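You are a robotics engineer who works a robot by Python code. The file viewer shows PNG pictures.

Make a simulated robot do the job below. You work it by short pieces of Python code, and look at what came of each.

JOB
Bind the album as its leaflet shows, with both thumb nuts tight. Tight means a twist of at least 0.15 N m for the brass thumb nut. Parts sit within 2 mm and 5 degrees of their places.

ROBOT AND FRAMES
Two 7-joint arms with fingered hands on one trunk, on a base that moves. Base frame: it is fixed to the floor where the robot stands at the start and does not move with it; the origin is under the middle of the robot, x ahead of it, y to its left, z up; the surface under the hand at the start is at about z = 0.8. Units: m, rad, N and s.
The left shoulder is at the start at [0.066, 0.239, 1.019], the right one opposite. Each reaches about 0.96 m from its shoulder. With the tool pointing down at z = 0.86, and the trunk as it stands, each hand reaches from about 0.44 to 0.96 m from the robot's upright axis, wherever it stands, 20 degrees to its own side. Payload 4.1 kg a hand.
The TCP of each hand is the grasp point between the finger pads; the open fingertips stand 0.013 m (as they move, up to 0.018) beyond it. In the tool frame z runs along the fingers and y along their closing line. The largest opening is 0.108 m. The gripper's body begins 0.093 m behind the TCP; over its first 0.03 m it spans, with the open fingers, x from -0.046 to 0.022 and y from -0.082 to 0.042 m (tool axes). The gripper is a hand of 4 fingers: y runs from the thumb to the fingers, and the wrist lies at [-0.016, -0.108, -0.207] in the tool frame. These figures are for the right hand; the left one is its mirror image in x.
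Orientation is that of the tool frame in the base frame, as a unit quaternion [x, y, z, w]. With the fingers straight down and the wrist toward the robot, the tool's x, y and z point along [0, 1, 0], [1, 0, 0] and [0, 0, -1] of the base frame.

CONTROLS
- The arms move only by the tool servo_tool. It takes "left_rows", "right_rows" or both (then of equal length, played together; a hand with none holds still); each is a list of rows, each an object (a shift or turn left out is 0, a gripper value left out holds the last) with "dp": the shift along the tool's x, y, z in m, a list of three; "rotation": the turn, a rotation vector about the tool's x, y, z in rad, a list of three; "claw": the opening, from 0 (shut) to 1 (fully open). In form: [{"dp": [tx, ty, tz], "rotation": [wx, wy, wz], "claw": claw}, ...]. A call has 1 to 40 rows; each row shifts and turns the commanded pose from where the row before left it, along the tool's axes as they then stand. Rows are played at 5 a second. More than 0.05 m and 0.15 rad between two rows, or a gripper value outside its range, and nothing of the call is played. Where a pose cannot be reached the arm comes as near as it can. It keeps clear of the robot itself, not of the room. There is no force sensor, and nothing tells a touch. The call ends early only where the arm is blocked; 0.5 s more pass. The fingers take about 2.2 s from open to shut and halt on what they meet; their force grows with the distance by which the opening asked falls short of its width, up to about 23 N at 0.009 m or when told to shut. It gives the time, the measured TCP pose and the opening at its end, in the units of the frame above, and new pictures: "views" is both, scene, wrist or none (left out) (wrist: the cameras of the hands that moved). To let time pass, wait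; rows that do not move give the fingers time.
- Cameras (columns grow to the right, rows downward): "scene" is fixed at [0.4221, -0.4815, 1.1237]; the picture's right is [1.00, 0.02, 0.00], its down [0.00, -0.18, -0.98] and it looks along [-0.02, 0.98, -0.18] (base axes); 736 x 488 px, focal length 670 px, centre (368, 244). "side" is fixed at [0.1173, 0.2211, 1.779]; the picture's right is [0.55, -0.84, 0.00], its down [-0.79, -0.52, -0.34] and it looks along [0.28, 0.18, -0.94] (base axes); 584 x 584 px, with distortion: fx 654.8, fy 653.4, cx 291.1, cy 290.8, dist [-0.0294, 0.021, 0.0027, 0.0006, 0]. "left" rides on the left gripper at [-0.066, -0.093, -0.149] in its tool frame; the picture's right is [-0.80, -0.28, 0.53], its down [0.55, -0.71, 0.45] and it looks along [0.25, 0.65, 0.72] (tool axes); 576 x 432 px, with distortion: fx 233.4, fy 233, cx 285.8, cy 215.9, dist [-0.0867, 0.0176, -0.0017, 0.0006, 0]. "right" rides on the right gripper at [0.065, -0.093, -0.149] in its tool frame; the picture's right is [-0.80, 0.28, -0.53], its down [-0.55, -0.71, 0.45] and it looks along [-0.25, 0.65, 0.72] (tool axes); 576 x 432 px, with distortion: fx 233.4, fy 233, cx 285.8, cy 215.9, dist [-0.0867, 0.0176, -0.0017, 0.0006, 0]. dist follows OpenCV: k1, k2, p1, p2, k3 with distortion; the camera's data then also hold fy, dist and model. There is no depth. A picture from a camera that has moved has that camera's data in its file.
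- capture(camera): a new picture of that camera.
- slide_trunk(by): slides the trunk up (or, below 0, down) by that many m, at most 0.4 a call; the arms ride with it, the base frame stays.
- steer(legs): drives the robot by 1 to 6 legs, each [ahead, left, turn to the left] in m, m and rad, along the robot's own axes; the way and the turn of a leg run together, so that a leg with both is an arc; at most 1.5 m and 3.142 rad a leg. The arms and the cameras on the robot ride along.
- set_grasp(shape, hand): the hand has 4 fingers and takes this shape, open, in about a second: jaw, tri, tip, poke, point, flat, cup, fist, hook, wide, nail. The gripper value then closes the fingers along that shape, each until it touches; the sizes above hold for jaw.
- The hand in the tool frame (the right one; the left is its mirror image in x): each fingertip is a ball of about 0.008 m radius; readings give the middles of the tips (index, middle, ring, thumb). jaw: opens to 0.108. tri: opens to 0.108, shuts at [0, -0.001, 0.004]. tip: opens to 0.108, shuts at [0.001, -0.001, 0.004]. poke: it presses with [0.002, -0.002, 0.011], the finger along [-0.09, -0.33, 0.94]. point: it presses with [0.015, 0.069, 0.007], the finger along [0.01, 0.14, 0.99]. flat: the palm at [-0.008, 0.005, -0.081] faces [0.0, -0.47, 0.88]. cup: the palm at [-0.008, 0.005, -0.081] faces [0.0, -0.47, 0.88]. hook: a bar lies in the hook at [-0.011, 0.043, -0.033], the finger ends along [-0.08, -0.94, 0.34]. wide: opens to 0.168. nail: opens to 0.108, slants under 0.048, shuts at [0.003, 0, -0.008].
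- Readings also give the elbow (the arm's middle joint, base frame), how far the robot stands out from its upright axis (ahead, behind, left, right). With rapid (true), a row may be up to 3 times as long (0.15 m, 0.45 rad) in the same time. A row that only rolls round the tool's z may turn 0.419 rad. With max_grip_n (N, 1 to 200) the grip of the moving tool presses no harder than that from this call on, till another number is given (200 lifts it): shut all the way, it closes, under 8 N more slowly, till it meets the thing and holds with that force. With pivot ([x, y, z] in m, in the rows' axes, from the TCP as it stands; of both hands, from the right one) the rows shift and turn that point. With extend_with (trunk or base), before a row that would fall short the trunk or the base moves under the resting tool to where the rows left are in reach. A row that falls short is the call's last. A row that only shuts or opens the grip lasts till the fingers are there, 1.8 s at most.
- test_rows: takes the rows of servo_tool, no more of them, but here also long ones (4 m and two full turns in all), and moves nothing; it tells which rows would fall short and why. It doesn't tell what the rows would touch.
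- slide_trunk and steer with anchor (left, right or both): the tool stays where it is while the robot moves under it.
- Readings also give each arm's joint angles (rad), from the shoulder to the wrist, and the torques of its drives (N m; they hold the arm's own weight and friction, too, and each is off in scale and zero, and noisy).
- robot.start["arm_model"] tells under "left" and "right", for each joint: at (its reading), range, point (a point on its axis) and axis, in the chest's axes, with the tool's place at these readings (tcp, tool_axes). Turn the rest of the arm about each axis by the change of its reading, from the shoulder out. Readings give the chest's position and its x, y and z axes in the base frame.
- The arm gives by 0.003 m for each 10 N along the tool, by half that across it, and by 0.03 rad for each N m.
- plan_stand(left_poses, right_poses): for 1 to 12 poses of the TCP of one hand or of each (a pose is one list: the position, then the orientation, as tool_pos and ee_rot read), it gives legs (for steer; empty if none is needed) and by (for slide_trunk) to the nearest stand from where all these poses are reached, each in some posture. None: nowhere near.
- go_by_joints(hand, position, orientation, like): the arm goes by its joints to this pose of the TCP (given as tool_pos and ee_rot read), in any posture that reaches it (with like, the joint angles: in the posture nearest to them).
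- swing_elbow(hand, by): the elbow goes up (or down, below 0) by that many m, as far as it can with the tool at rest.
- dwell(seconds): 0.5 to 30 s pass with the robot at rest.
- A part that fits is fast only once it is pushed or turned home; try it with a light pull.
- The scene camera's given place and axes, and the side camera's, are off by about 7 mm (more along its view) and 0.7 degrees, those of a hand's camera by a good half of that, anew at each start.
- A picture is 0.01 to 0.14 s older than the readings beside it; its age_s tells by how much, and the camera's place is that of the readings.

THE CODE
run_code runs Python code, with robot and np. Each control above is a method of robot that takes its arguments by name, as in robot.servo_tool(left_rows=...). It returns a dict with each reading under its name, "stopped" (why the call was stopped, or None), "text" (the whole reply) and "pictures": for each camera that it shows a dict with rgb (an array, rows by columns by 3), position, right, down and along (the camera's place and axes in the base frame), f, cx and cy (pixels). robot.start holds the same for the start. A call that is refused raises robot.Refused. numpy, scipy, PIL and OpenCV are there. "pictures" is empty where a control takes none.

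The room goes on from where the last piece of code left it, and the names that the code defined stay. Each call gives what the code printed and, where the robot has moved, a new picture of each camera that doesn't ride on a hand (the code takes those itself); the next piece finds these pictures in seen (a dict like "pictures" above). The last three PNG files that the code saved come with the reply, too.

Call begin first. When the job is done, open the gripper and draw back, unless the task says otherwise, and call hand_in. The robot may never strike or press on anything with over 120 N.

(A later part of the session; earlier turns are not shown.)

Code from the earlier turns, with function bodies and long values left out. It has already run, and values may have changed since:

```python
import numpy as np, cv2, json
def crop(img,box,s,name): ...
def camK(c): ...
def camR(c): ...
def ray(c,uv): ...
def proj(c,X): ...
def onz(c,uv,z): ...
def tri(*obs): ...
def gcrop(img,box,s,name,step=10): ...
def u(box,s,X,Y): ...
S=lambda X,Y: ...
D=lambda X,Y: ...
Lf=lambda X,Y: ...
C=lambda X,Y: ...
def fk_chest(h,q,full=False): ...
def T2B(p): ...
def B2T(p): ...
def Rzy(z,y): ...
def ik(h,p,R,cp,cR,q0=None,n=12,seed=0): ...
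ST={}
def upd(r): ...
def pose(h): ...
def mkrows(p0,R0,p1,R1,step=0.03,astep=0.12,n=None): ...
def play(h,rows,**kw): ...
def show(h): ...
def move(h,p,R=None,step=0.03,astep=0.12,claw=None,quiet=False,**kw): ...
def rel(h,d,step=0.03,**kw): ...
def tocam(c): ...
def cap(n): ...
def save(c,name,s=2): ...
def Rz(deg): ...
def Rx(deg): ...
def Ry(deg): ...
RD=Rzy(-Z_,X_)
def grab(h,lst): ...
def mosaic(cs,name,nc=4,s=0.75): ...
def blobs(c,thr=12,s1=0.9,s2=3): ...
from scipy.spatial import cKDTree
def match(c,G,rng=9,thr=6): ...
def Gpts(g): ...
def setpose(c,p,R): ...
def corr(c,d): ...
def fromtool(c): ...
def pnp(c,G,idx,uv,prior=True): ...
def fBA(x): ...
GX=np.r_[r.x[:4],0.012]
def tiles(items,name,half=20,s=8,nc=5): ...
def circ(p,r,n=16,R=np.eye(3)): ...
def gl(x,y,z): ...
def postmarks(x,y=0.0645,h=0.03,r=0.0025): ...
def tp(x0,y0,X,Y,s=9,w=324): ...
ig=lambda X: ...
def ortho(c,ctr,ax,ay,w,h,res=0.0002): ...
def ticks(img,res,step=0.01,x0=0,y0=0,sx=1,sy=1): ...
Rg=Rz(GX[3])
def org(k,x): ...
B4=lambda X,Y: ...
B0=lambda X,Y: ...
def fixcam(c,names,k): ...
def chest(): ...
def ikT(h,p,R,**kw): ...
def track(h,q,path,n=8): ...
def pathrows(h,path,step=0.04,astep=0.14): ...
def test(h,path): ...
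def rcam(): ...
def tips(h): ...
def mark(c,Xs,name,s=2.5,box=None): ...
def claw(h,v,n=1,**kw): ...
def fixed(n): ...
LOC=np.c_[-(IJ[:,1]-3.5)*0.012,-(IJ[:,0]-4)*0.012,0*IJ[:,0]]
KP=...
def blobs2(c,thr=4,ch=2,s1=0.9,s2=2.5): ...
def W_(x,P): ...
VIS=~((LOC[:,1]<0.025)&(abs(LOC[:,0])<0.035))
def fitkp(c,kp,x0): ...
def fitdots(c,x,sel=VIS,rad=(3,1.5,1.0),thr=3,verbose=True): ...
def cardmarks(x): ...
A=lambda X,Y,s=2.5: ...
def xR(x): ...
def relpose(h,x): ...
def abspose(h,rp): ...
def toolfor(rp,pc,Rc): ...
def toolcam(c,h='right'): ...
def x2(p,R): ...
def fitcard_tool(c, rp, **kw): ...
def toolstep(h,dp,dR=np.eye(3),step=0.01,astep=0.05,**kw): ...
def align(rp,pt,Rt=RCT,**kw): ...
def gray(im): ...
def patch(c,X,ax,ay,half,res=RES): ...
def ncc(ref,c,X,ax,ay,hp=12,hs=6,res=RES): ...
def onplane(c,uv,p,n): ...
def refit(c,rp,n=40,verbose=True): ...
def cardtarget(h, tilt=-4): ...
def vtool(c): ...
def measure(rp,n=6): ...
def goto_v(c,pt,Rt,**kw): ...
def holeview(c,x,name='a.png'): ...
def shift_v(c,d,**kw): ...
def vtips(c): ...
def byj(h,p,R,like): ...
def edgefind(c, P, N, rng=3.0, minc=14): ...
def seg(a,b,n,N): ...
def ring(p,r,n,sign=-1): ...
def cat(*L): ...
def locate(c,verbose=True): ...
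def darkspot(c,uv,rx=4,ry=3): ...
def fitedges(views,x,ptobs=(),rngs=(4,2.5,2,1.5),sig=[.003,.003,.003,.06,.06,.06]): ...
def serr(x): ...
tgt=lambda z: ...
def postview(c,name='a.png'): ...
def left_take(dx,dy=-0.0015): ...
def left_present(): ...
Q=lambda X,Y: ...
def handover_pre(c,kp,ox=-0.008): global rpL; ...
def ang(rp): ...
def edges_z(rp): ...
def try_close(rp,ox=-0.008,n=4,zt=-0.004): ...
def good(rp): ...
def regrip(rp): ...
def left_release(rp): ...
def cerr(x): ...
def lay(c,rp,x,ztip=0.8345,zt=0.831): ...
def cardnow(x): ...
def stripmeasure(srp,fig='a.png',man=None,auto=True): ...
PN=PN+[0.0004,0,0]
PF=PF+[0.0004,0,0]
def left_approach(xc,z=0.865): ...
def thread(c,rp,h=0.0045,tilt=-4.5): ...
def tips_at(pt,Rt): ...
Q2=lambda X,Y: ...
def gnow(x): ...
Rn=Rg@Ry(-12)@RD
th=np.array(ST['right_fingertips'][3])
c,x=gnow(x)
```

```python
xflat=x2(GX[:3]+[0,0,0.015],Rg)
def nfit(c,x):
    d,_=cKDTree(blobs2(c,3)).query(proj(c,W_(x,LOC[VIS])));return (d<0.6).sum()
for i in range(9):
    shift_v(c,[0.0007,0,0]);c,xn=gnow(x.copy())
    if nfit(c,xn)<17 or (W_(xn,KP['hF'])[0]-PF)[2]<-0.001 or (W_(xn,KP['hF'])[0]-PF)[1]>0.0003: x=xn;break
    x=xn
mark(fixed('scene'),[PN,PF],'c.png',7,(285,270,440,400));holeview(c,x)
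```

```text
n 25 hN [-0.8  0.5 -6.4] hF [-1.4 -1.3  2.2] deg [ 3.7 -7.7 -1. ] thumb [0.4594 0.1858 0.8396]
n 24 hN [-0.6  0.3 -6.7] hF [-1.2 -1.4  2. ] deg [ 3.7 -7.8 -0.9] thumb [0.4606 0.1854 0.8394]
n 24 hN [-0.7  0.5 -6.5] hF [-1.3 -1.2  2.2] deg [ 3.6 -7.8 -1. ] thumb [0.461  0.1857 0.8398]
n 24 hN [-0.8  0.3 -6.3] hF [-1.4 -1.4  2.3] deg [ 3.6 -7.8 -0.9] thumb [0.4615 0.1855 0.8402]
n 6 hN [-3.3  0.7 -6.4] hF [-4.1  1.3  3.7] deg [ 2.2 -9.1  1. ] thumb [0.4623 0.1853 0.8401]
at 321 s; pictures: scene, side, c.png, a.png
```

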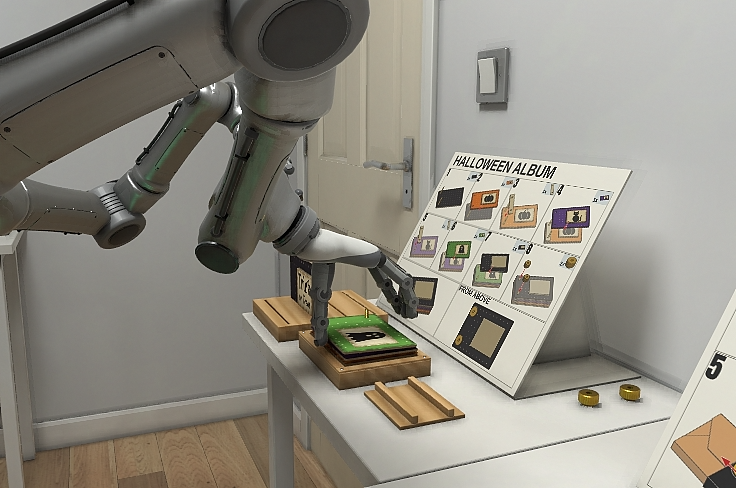

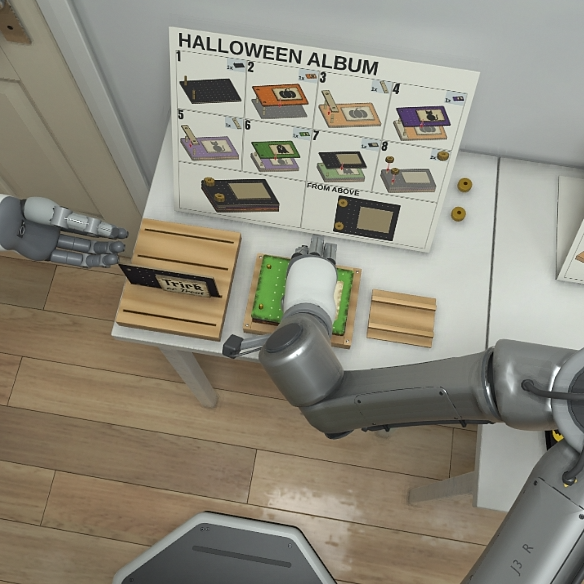

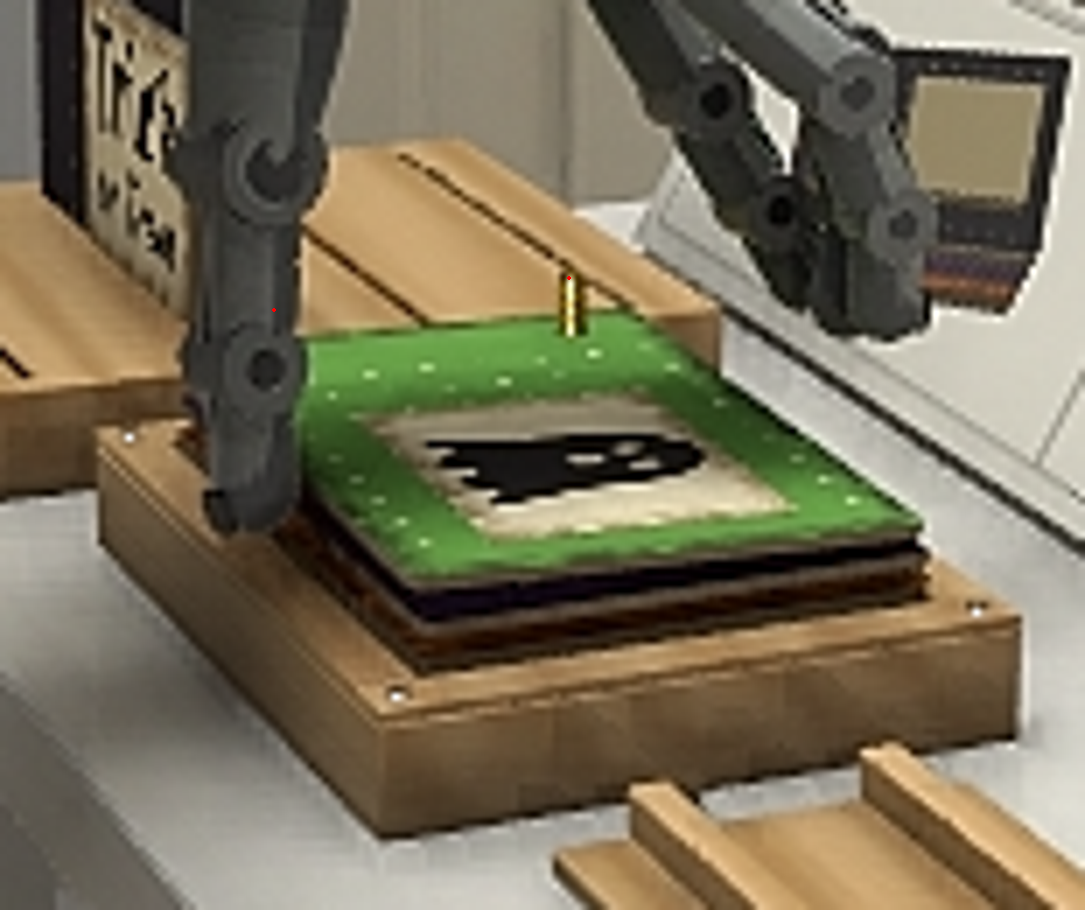

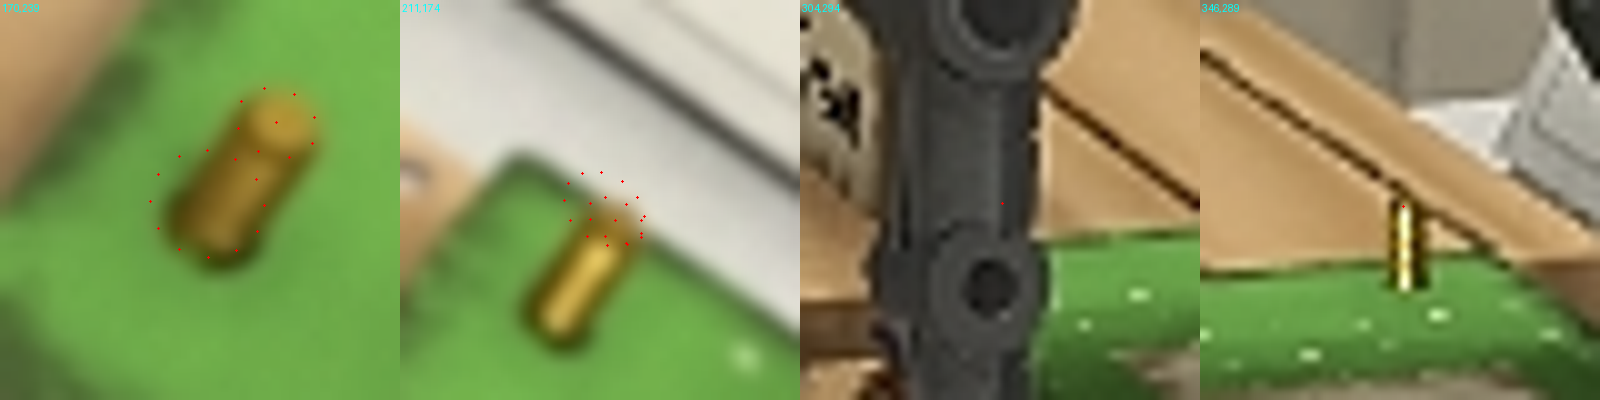

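```python
c,x=gnow(xflat.copy())
shift_v(c,[-0.003,0,0]);c,x=gnow(x)
rel('right',[0,0,0.05],step=0.012)
move('right',[0.52,0.15,0.92],RD)
c,x=cardnow(xflat.copy());print(np.degrees(x[3:]));postview(c)
mark(fixed('scene'),[PN,PF],'c.png',7,(285,290,440,400))
```

```text
n 25 hN [ -0.2  -0.4 -12.9] hF [ -0.2  -0.8 -13.2] deg [ 0.2  0.2 -0. ] thumb [0.4623 0.1853 0.8401]
n 24 hN [ -0.3  -0.4 -12.8] hF [ -0.3  -0.8 -13.1] deg [0.2 0.2 0. ] thumb [0.4598 0.1856 0.8405]
right at [0.5193 0.1488 0.9203] err mm [-0.7 -1.2  0.3] deg [-0.22  0.13 -0.08]
card offset mm [-0.3 -0.1 15.6] yaw -0.37 thumb [0.4577 0.1434 0.9188]
[ 0.0623 -0.2201 -0.0423]
at 323 s; pictures: scene, side, a.png, c.png
```

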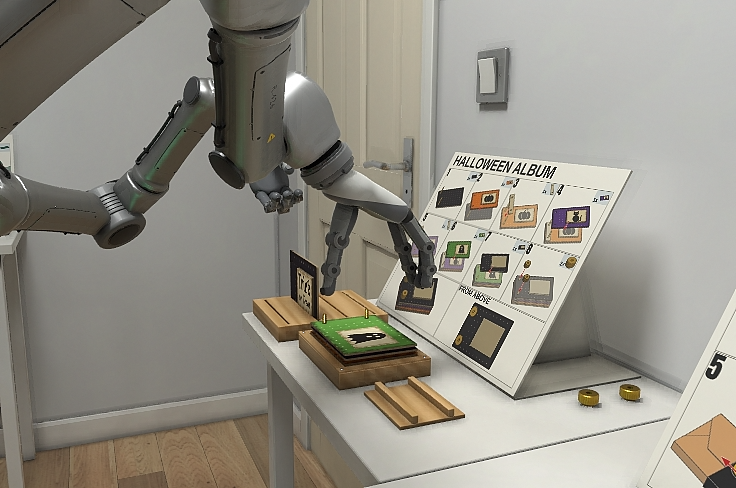

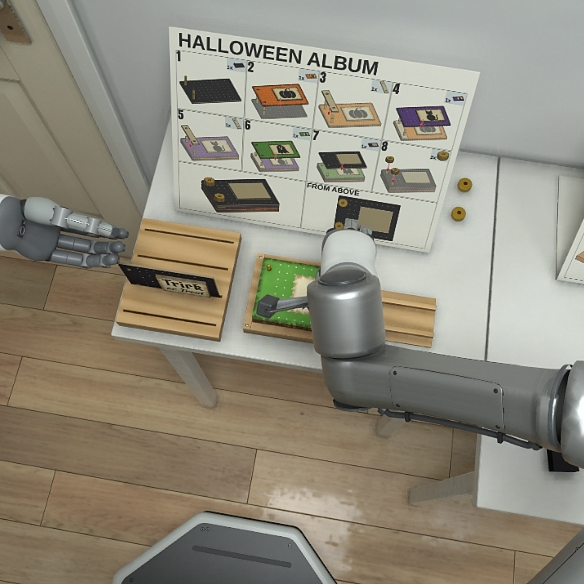

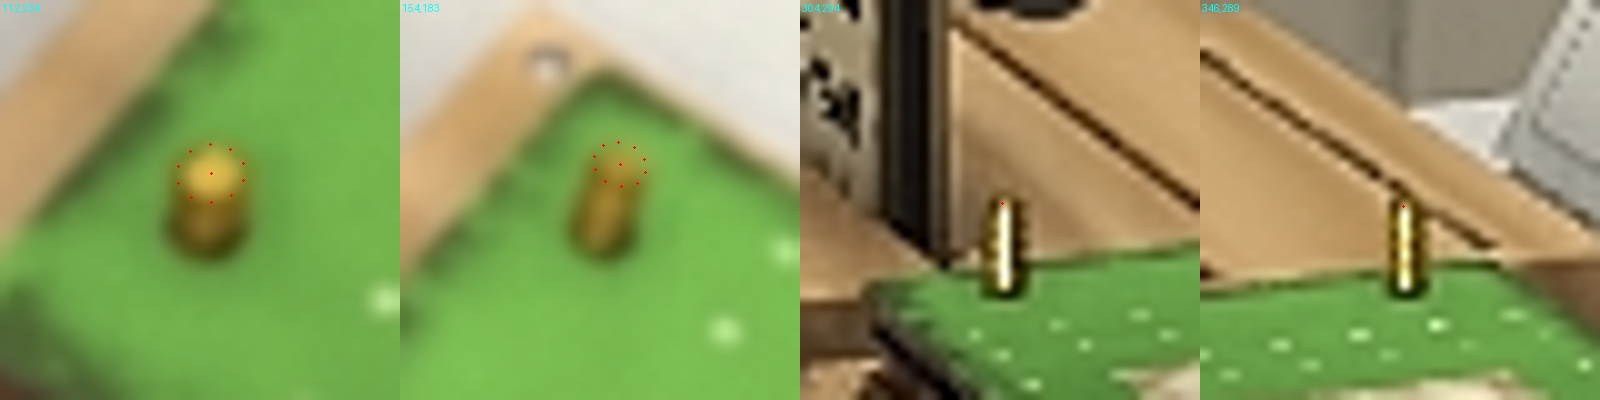

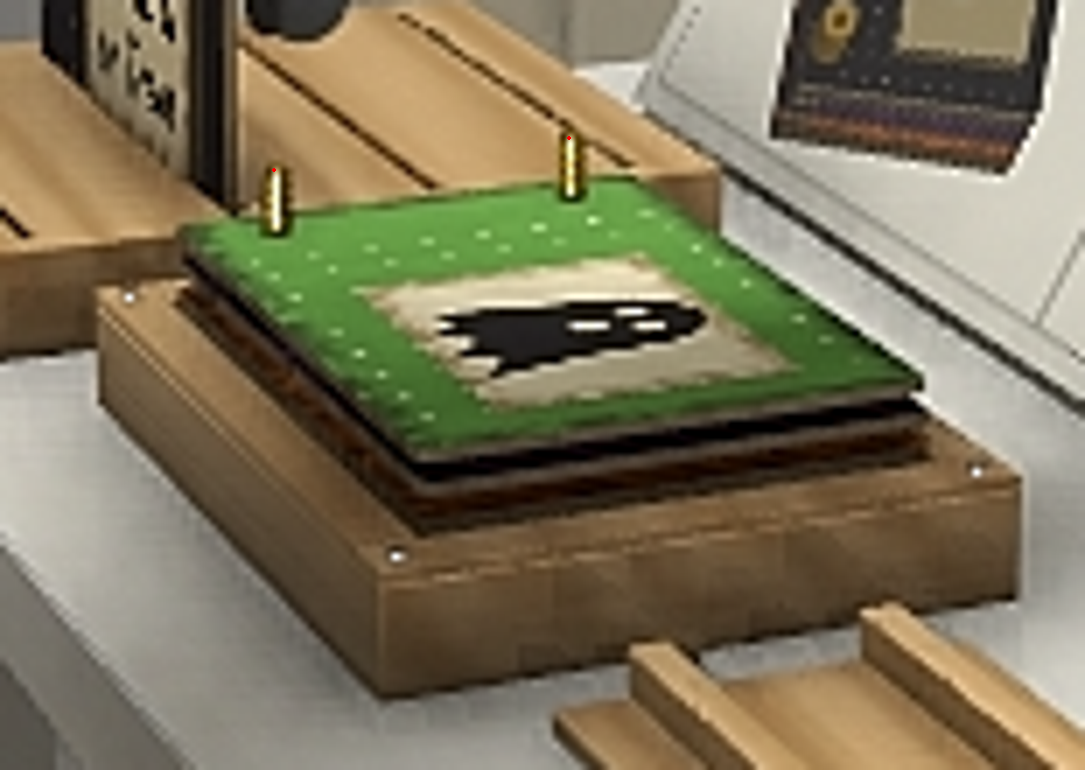

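```python
xg=x.copy()
move('right',[0.50,0.10,1.10],RD)
left_approach(0.5035)
```

```text
right at [0.4989 0.1012 1.1012] err mm [-1.1  1.2  1.2] deg [-0.25 -0.03 -0.17]
left at [0.4996 0.5425 0.9985] err mm [-0.4  2.5 -1.5] deg [-0.18 -0.02  0.08]
left at [0.5021 0.5097 0.8656] err mm [-1.4 -0.3  0.6] deg [ 0.02 -0.18 -0.39]
left p [0.5021 0.5097 0.8656] y [ 1.    -0.007  0.003] z [-0.007 -1.    -0.   ] open 0.0174 q [0.164, 0.538, 0.278, 2.04, 1.688, -1.042, 0.829]
left at [0.5029 0.4755 0.8667] err mm [-0.6  0.5  1.7] deg [ 0.16 -0.09  0.19]
left at [0.5045 0.4398 0.8638] err mm [ 1.   0.8 -1.2] deg [ 0.16 -0.09  0.19]
[[0.5216 0.4358 0.8737]
 [0.5215 0.4355 0.8537]
 [0.5223 0.4408 0.8363]
 [0.4874 0.4363 0.8643]]
at 332 s; pictures: scene, side, b.png, c.png
```

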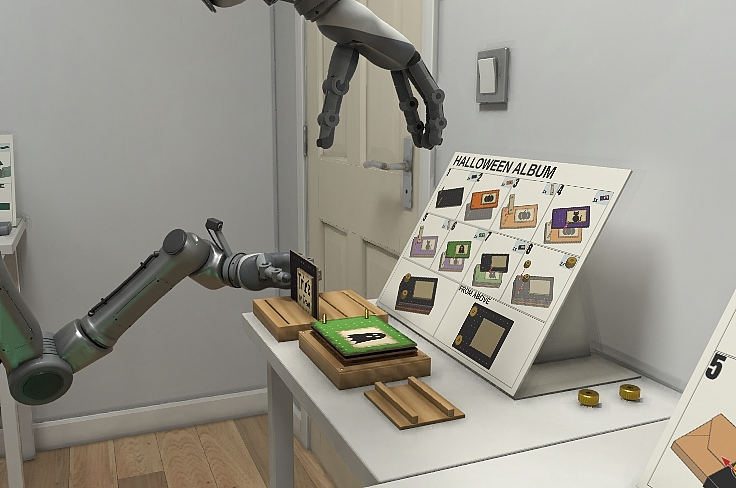

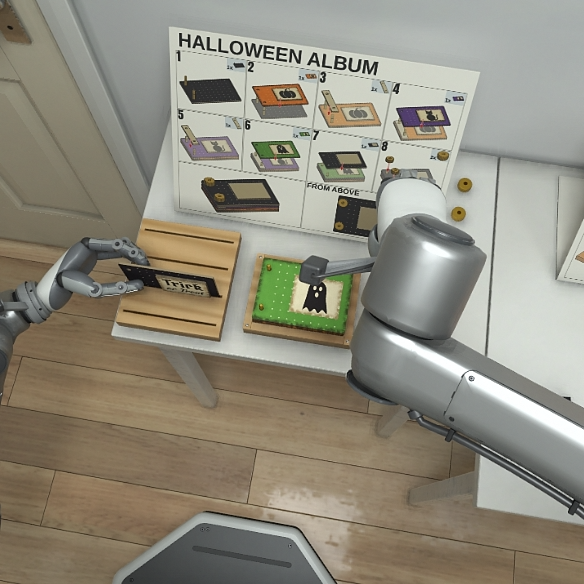

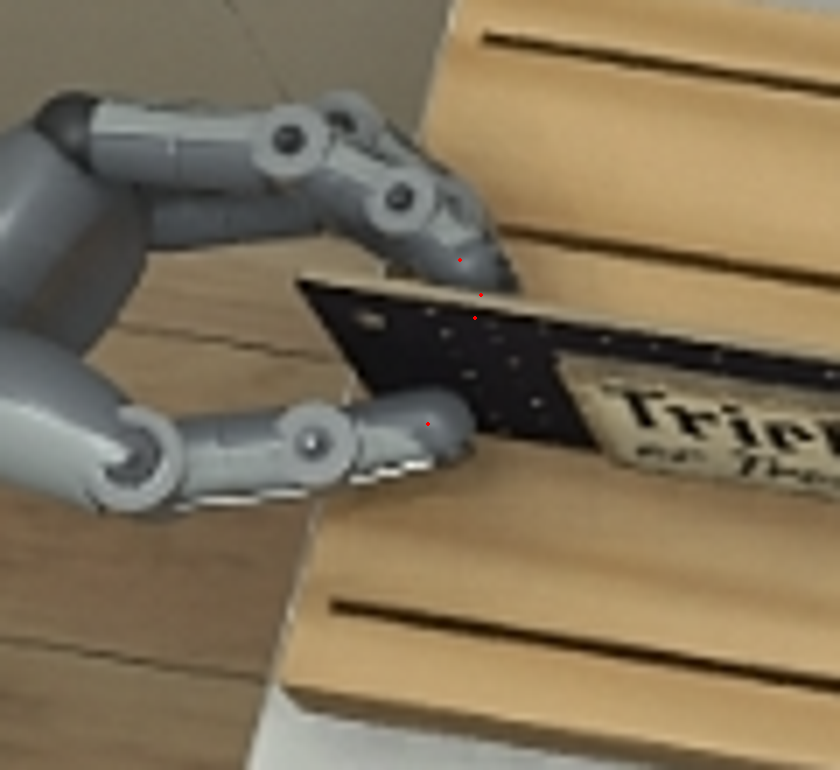

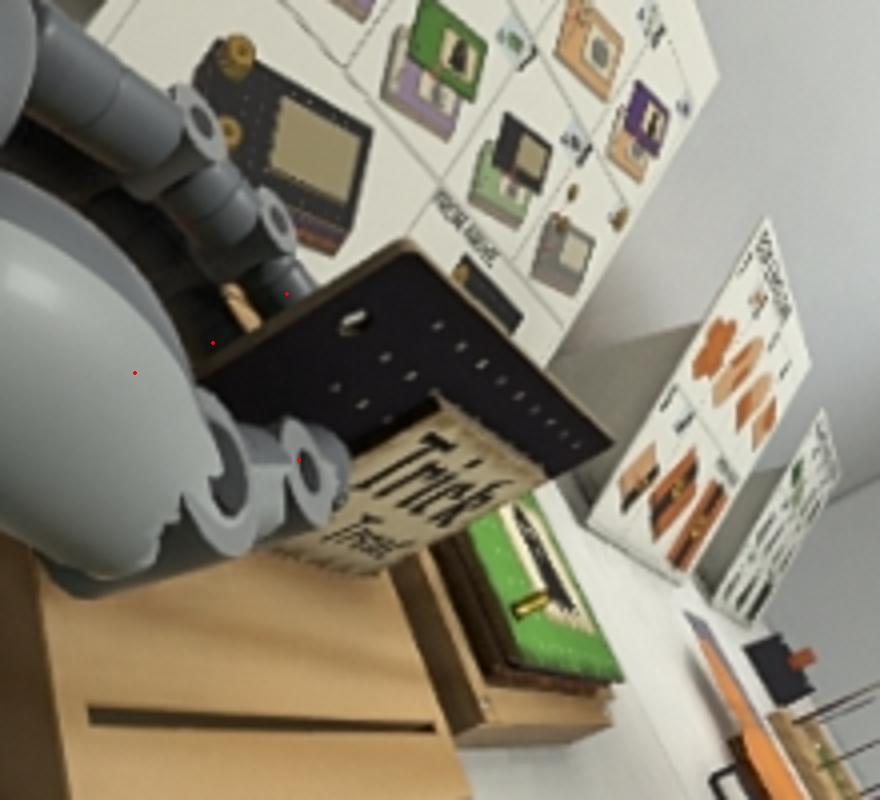

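```python
left_take(0.0,-0.001)
cl=cap('left');mark(cl,tips('left'),'c.png',2)
```

```text
0.0 [[0.5098 0.4354 0.8752]
 [0.5111 0.437  0.855 ]
 [0.5099 0.4387 0.8367]
 [0.4971 0.4343 0.8661]]
at 338 s; pictures: scene, side, b.png, c.png
```

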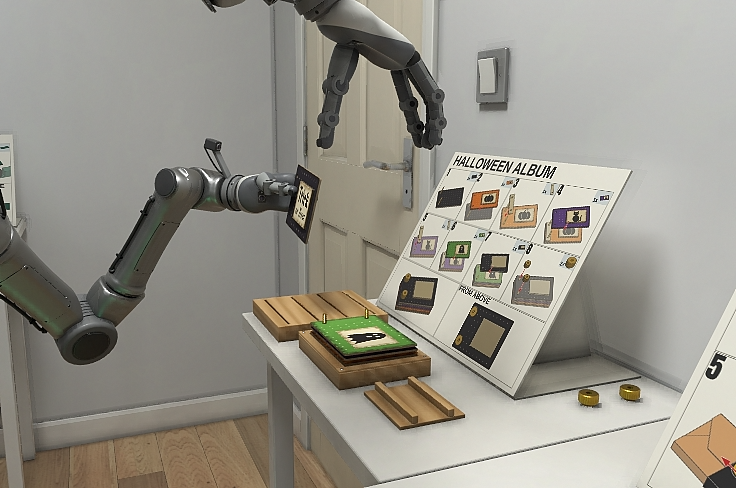

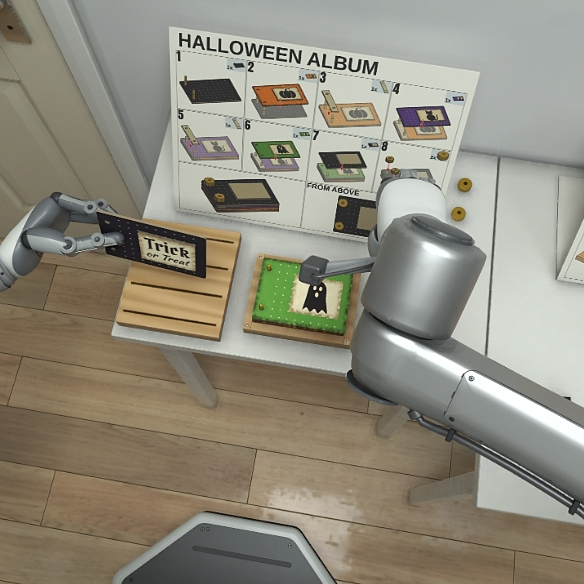

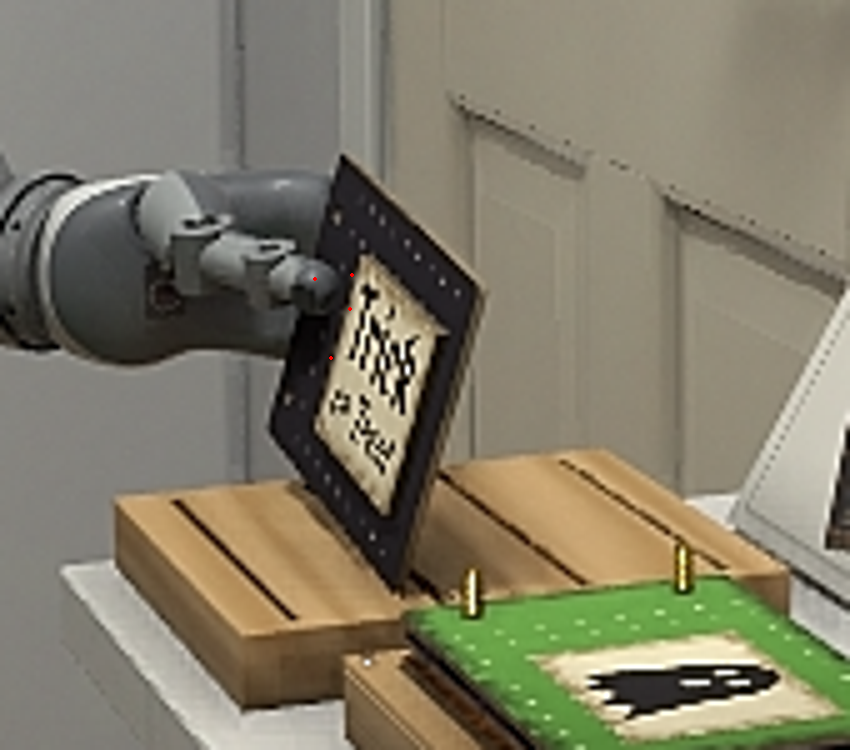

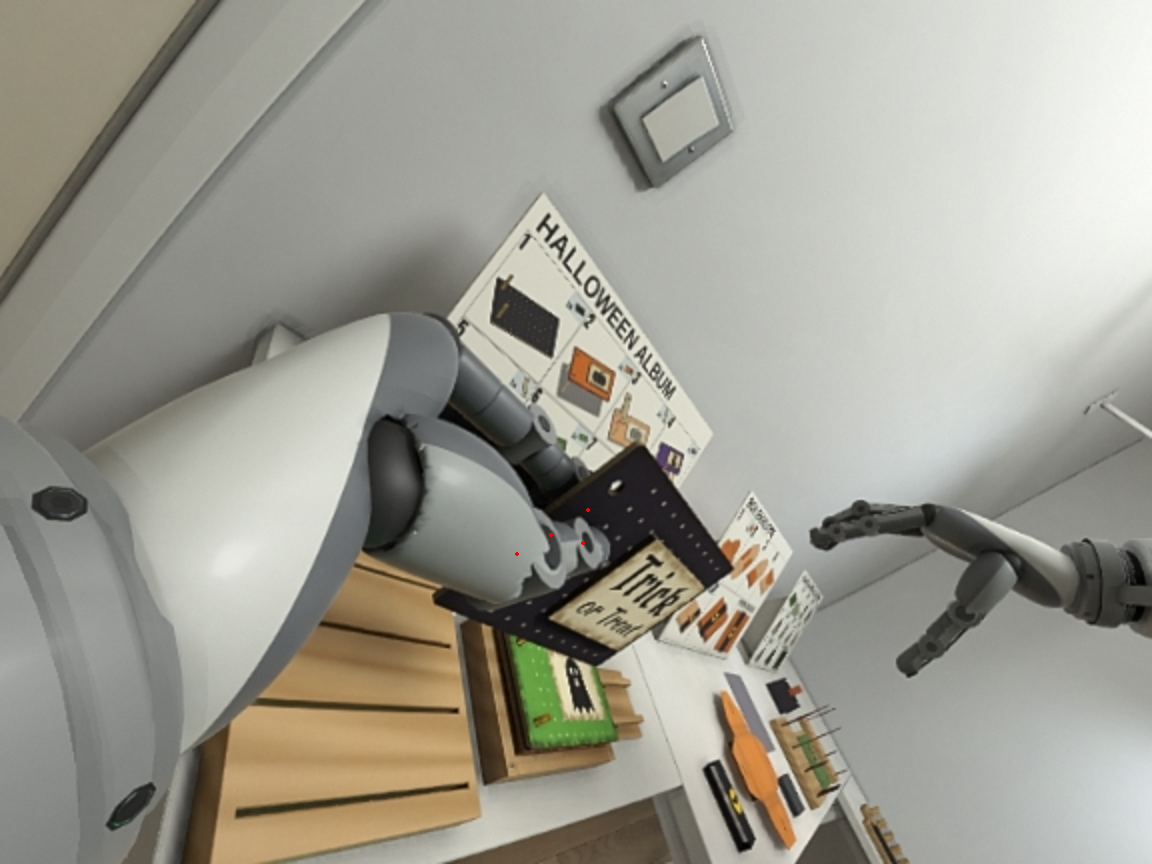

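```python
c=left_present()
```

```text
left at [0.5016 0.4021 1.0211] err mm [1.6 2.1 1.1] deg [-0.1  -0.27  0.05]
left at [0.5013 0.2819 1.0026] err mm [-3.7  1.9  2.6] deg [ 0.09 -0.23 -0.18]
left p [0.5013 0.2819 1.0026] y [ 0.143  0.001 -0.99 ] z [-0.003 -1.    -0.002] open 0.0 q [0.888, 0.668, -0.234, 2.121, 1.628, -1.506, 2.822]
right at [0.4862 0.19   1.0693] err mm [ 1.2 -0.  -0.7] deg [-0.13 -0.22  0.08]
at 346 s; pictures: scene, side, a.png
```

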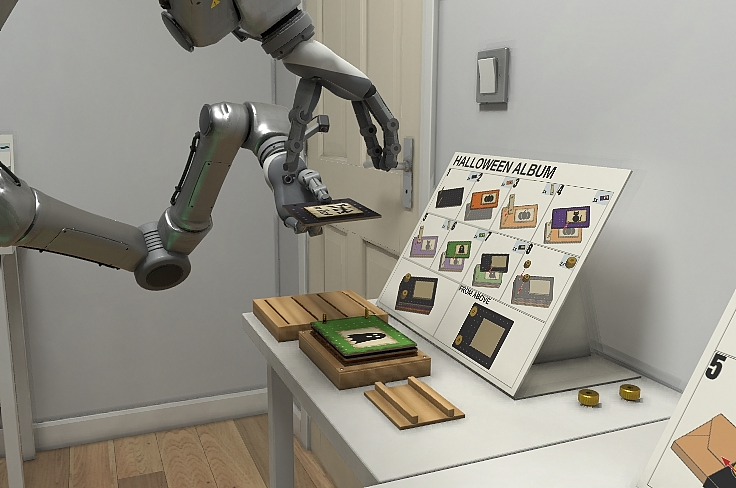

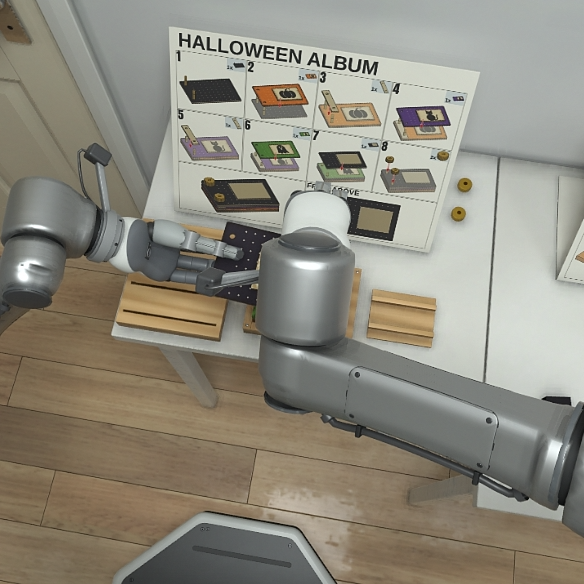

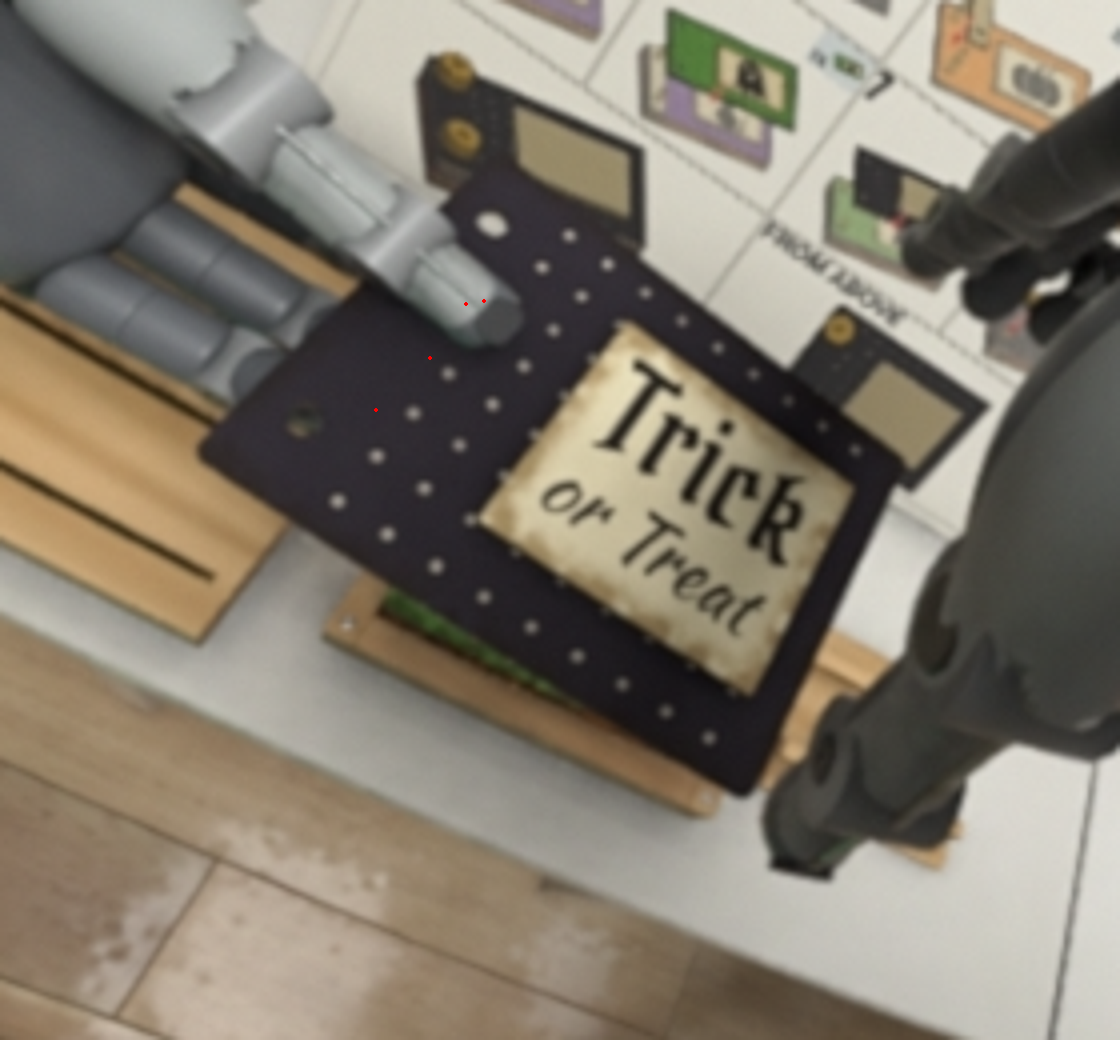

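```python
claw('left',0.0,max_grip_n=16)
c=rcam()
x=fitkp(c,{'hN':Q(303,421),'hF':Q(491,224),'dNL':Q(338,500),'dFL':Q(569,236),'dNR':Q(709,738),'dFR':Q(855,450)},np.r_[0.49,0.22,1.0,0,0,0])
rp0,ca,xa=refit(c,relpose('right',x),15);x=abspose('right',rp0)
rp=handover_pre(c,{k:proj(c,W_(x,KP[k]))[0] for k in('hN','hF','dNL','dFL','dNR','dFR')},ox=-0.006)
def try_close(rp,ox=-0.006,n=5,zt=-0.003):
    for i in range(n):
        ez=edges_z(rp)
        if ang(rp)<2.5 and max(ez)<-0.0015 and min(ez)>-0.005 and abs(rp[0][1]-0.001)<0.0018:
            claw('right',0.0,max_grip_n=8);claw('right',0.0,2)
            print(ST['right_opening'],ST['right_fingertips'])
            c=rcam();rp,ca,xa=refit(c,rp,6);print('closed',edges_z(rp));break
        rp=align(rp,[ox,0.001,zt])
        c=rcam();rp,ca,xa=refit(c,rp,6);print(edges_z(rp))
    mark(fixed('scene'),np.vstack([tips('right')]),'c.png',6,(260,130,420,250))
    return rp
rp=try_close(rp);print(good(rp),ST['right_opening'])
```

```text
dots 28 rms 0.06 p [ 0.0017  0.0367 -0.069 ] deg [ 3.5  -1.57 -5.69]
dots 28 rms 0.06 p [0.4899 0.2268 0.9994] deg [ 3.55 -1.81 -5.52]
left at [0.4968 0.2751 0.999 ] err mm [ 0.9 -0.8 -0.4] deg [-0.14  0.27 -0.21]
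right at [0.4893 0.2239 1.0351] err mm [-0.7 -2.1  0.1] deg [-0.03 -0.16  0.08]
dots 23 rms 0.06 p [-0.0005 -0.005  -0.0349] deg [ 0.12  0.53 -0.92]
dots 22 rms 0.06 p [ 0.0004 -0.0071 -0.0182] deg [-0.04 -0.06 -0.24]
dots 22 rms 0.08 p [ 0.0008 -0.0056  0.0014] deg [ 0.03  0.   -0.27]
[-0.0056  0.0008 -0.0014]
dots 22 rms 0.07 p [ 0.0006 -0.0057  0.0028] deg [ 0.18  0.09 -0.01]
[np.float64(-0.0029), np.float64(-0.0027)]
0.0935 [[0.0084, 0.0568, 0.0043], [-0.0103, 0.0535, 0.0038], [-0.0275, 0.0566, 0.0002], [-0.0068, -0.0538, 0.0022]]
dots 22 rms 0.09 p [ 0.0005 -0.0055  0.0047] deg [-2.17 -0.62 -0.07]
closed [np.float64(-0.0042), np.float64(-0.0053)]
True 0.0935
at 353 s; pictures: scene, side, b.png, c.png
```

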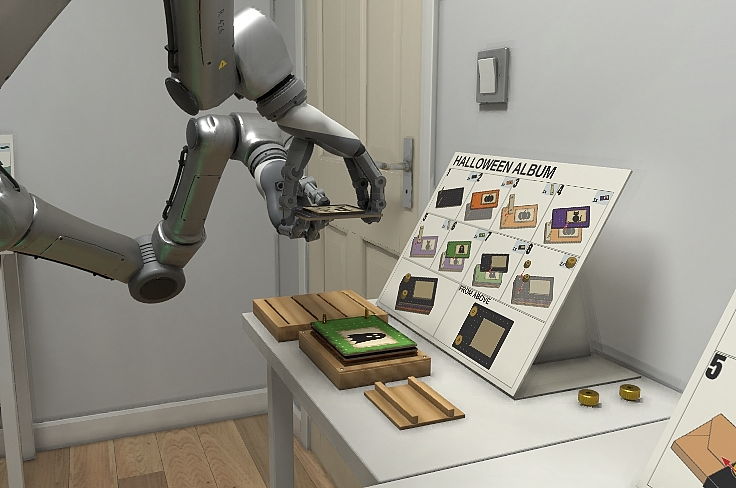

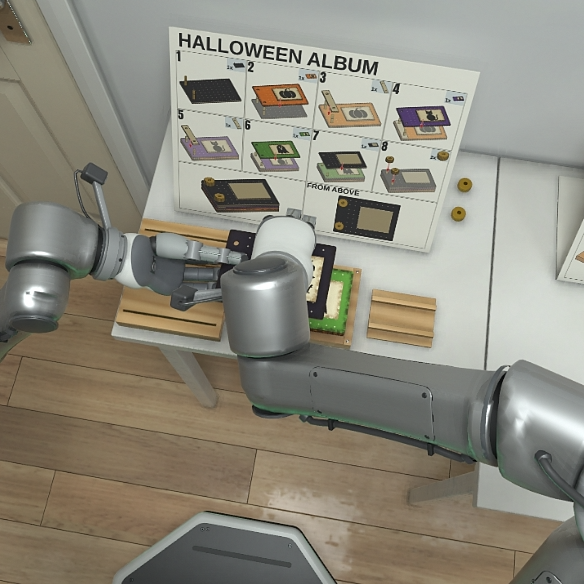

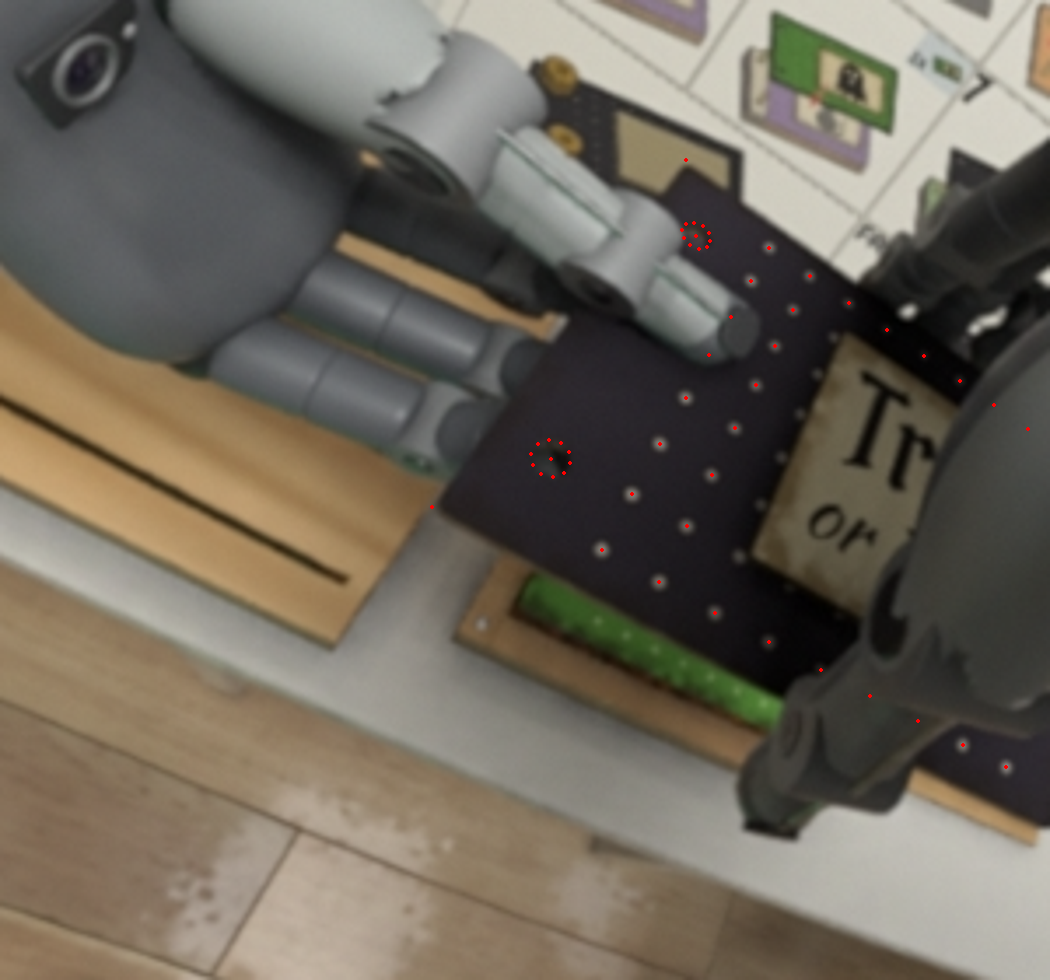

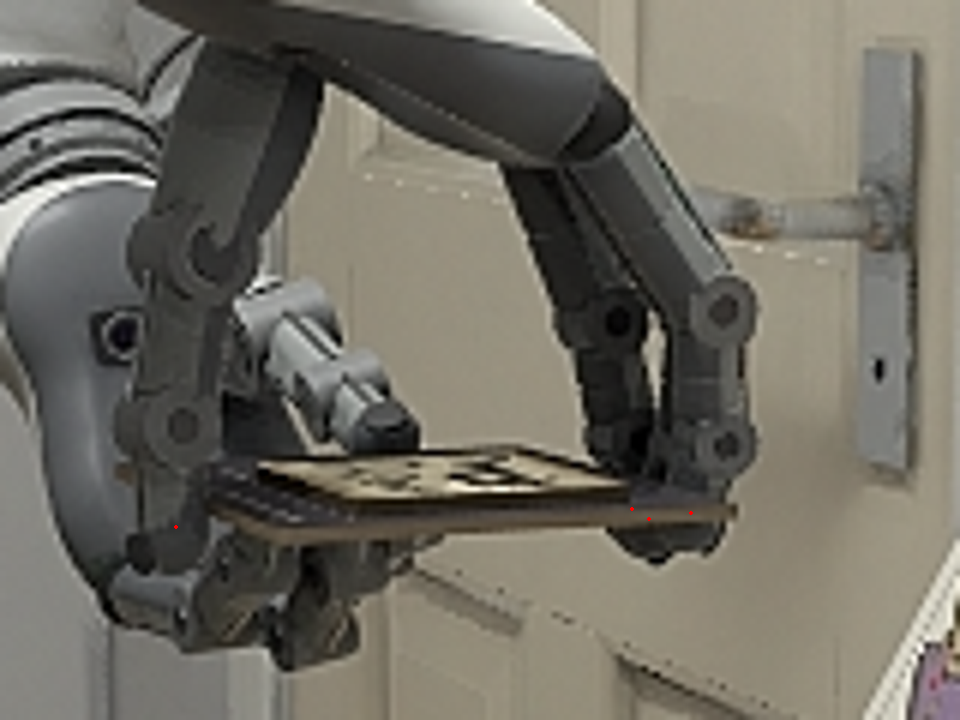

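```python
rp=left_release(rp)
move('right',*toolfor(rp,*cardtarget(0.05,-6)),step=0.015,astep=0.04)
c=rcam();rp,ca,xa=refit(c,rp,12)
move('right',*toolfor(rp,*cardtarget(0.014,-6)),step=0.01)
c,rp,x=measure(rp,10);print(vtips(c))
holeview(c,x);mark(c,cardmarks(x),'b.png',3,(40,120,340,400))
```

```text
dots 22 rms 0.12 p [ 0.0002 -0.0056  0.0048] deg [-2.33 -0.92 -0.2 ]
dots 24 rms 0.09 p [ 0.0005 -0.0055  0.0049] deg [-3.16 -1.42 -0.06]
dots 24 rms 0.09 p [ 0.0004 -0.0054  0.005 ] deg [-3.55 -1.45  0.03]
[np.float64(-0.0038), np.float64(-0.0063)]
right at [0.523  0.1935 0.9025] err mm [ 1.3  1.1 -1. ] deg [-0.08 -0.08 -0.15]
dots 24 rms 0.08 p [ 0.0005 -0.0052  0.0052] deg [-4.88 -1.57  0.14]
right at [0.5196 0.1936 0.8684] err mm [-2.   1.2  1. ] deg [0.06 0.08 0.13]
locate n 85 near 0 dots 0 rms 0.04 shift [0.9 0.1 0.7] [-0.02 -0.09 -0.01]
dots 24 rms 0.07 p [ 0.0005 -0.0052  0.0051] deg [-5.84 -1.53  0.25]
 hN-PN [-1.32  0.46 13.05] hF-PF [-1.32  0.66 13.  ] deg [-6.9  0.   0.5]
[[0.5772 0.2021 0.8619]
 [0.5723 0.1833 0.8612]
 [0.5753 0.1661 0.8654]
 [0.4655 0.1854 0.8665]]
at 362 s; pictures: scene, side, a.png, b.png
```

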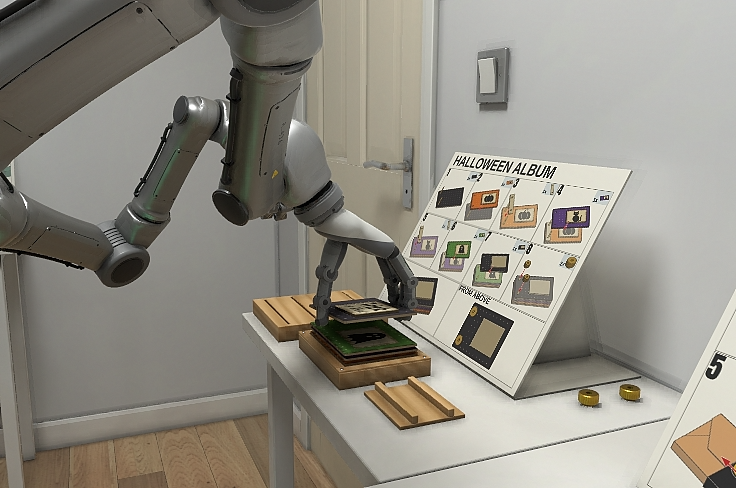

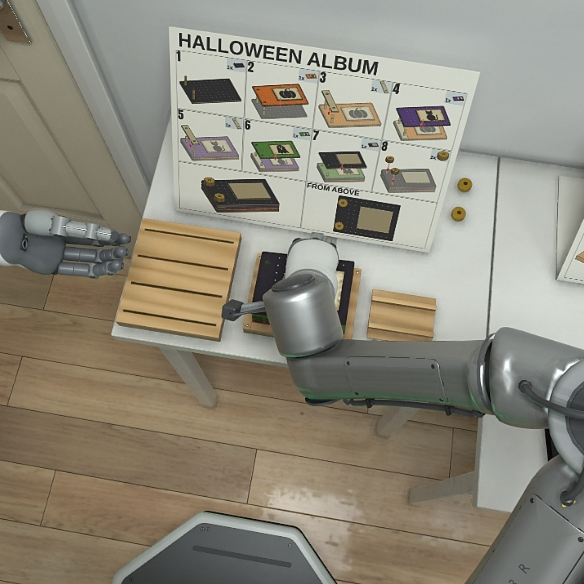

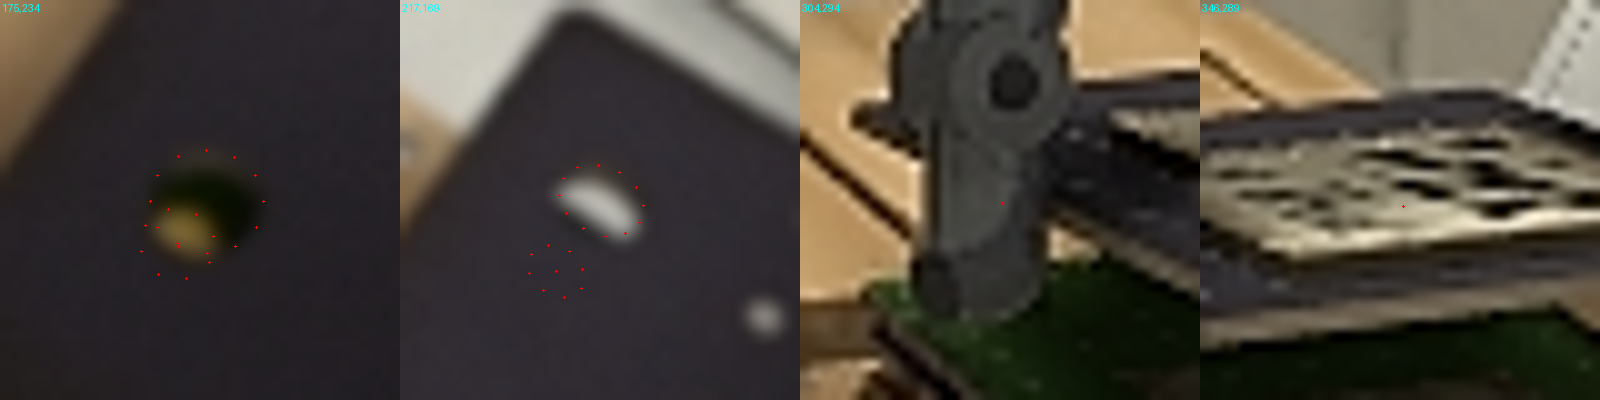

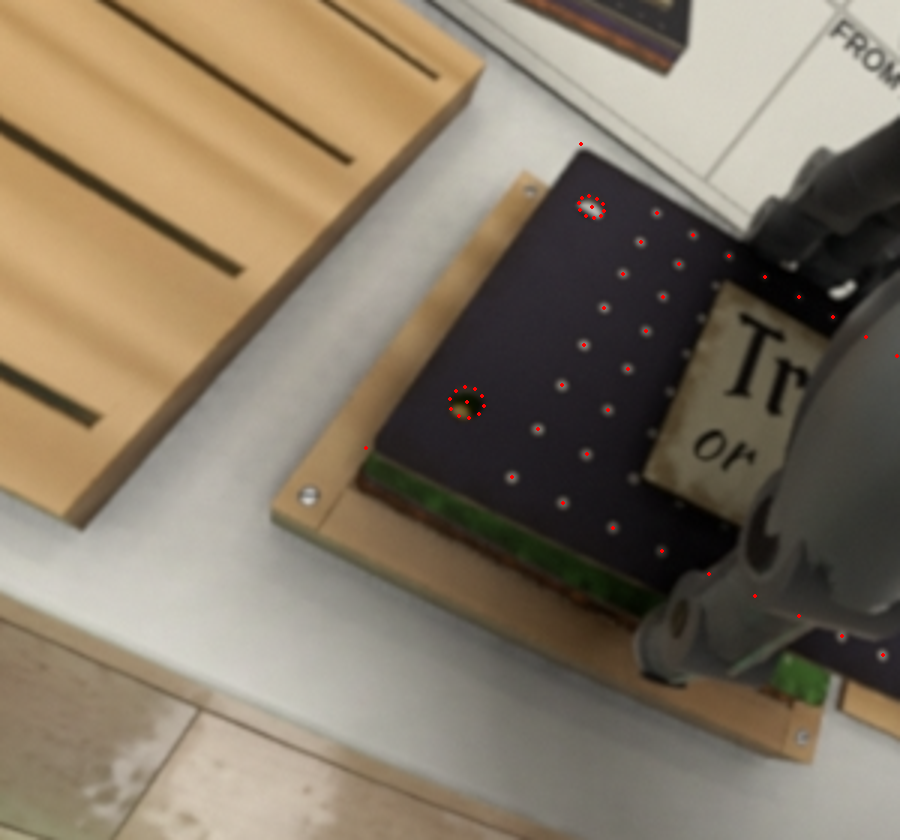

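```python
c,rp,x=thread(c,rp,0.005,-7.5)
```

```text
locate n 78 near 0 dots 0 rms 0.04 shift [ 1.  -0.3  0.5] [-0.04 -0.04  0.08]
dots 24 rms 0.06 p [ 0.0003 -0.0051  0.0052] deg [-6.72 -1.44  0.36]
 hN-PN [ 0.5  -0.09  3.7 ] hF-PF [0.5  0.18 3.48] deg [-7.8  0.2  0.6]
[[0.5793 0.2016 0.8534]
 [0.5745 0.1827 0.8526]
 [0.5762 0.1657 0.8569]
 [0.4677 0.185  0.8581]]
locate n 78 near 0 dots 0 rms 0.04 shift [-0.4 -0.1  0.1] [-0.06 -0.08 -0.02]
dots 24 rms 0.09 p [ 0.0003 -0.005   0.0055] deg [-7.   -1.27  0.4 ]
 hN-PN [ 0.43 -0.28 -0.82] hF-PF [ 0.43 -0.01 -1.47] deg [-8.6  0.5  0.6]
[[0.5793 0.2013 0.8489]
 [0.5744 0.1825 0.8483]
 [0.5777 0.1658 0.8522]
 [0.4676 0.1848 0.8541]]
at 364 s; pictures: scene, side, a.png, b.png
```

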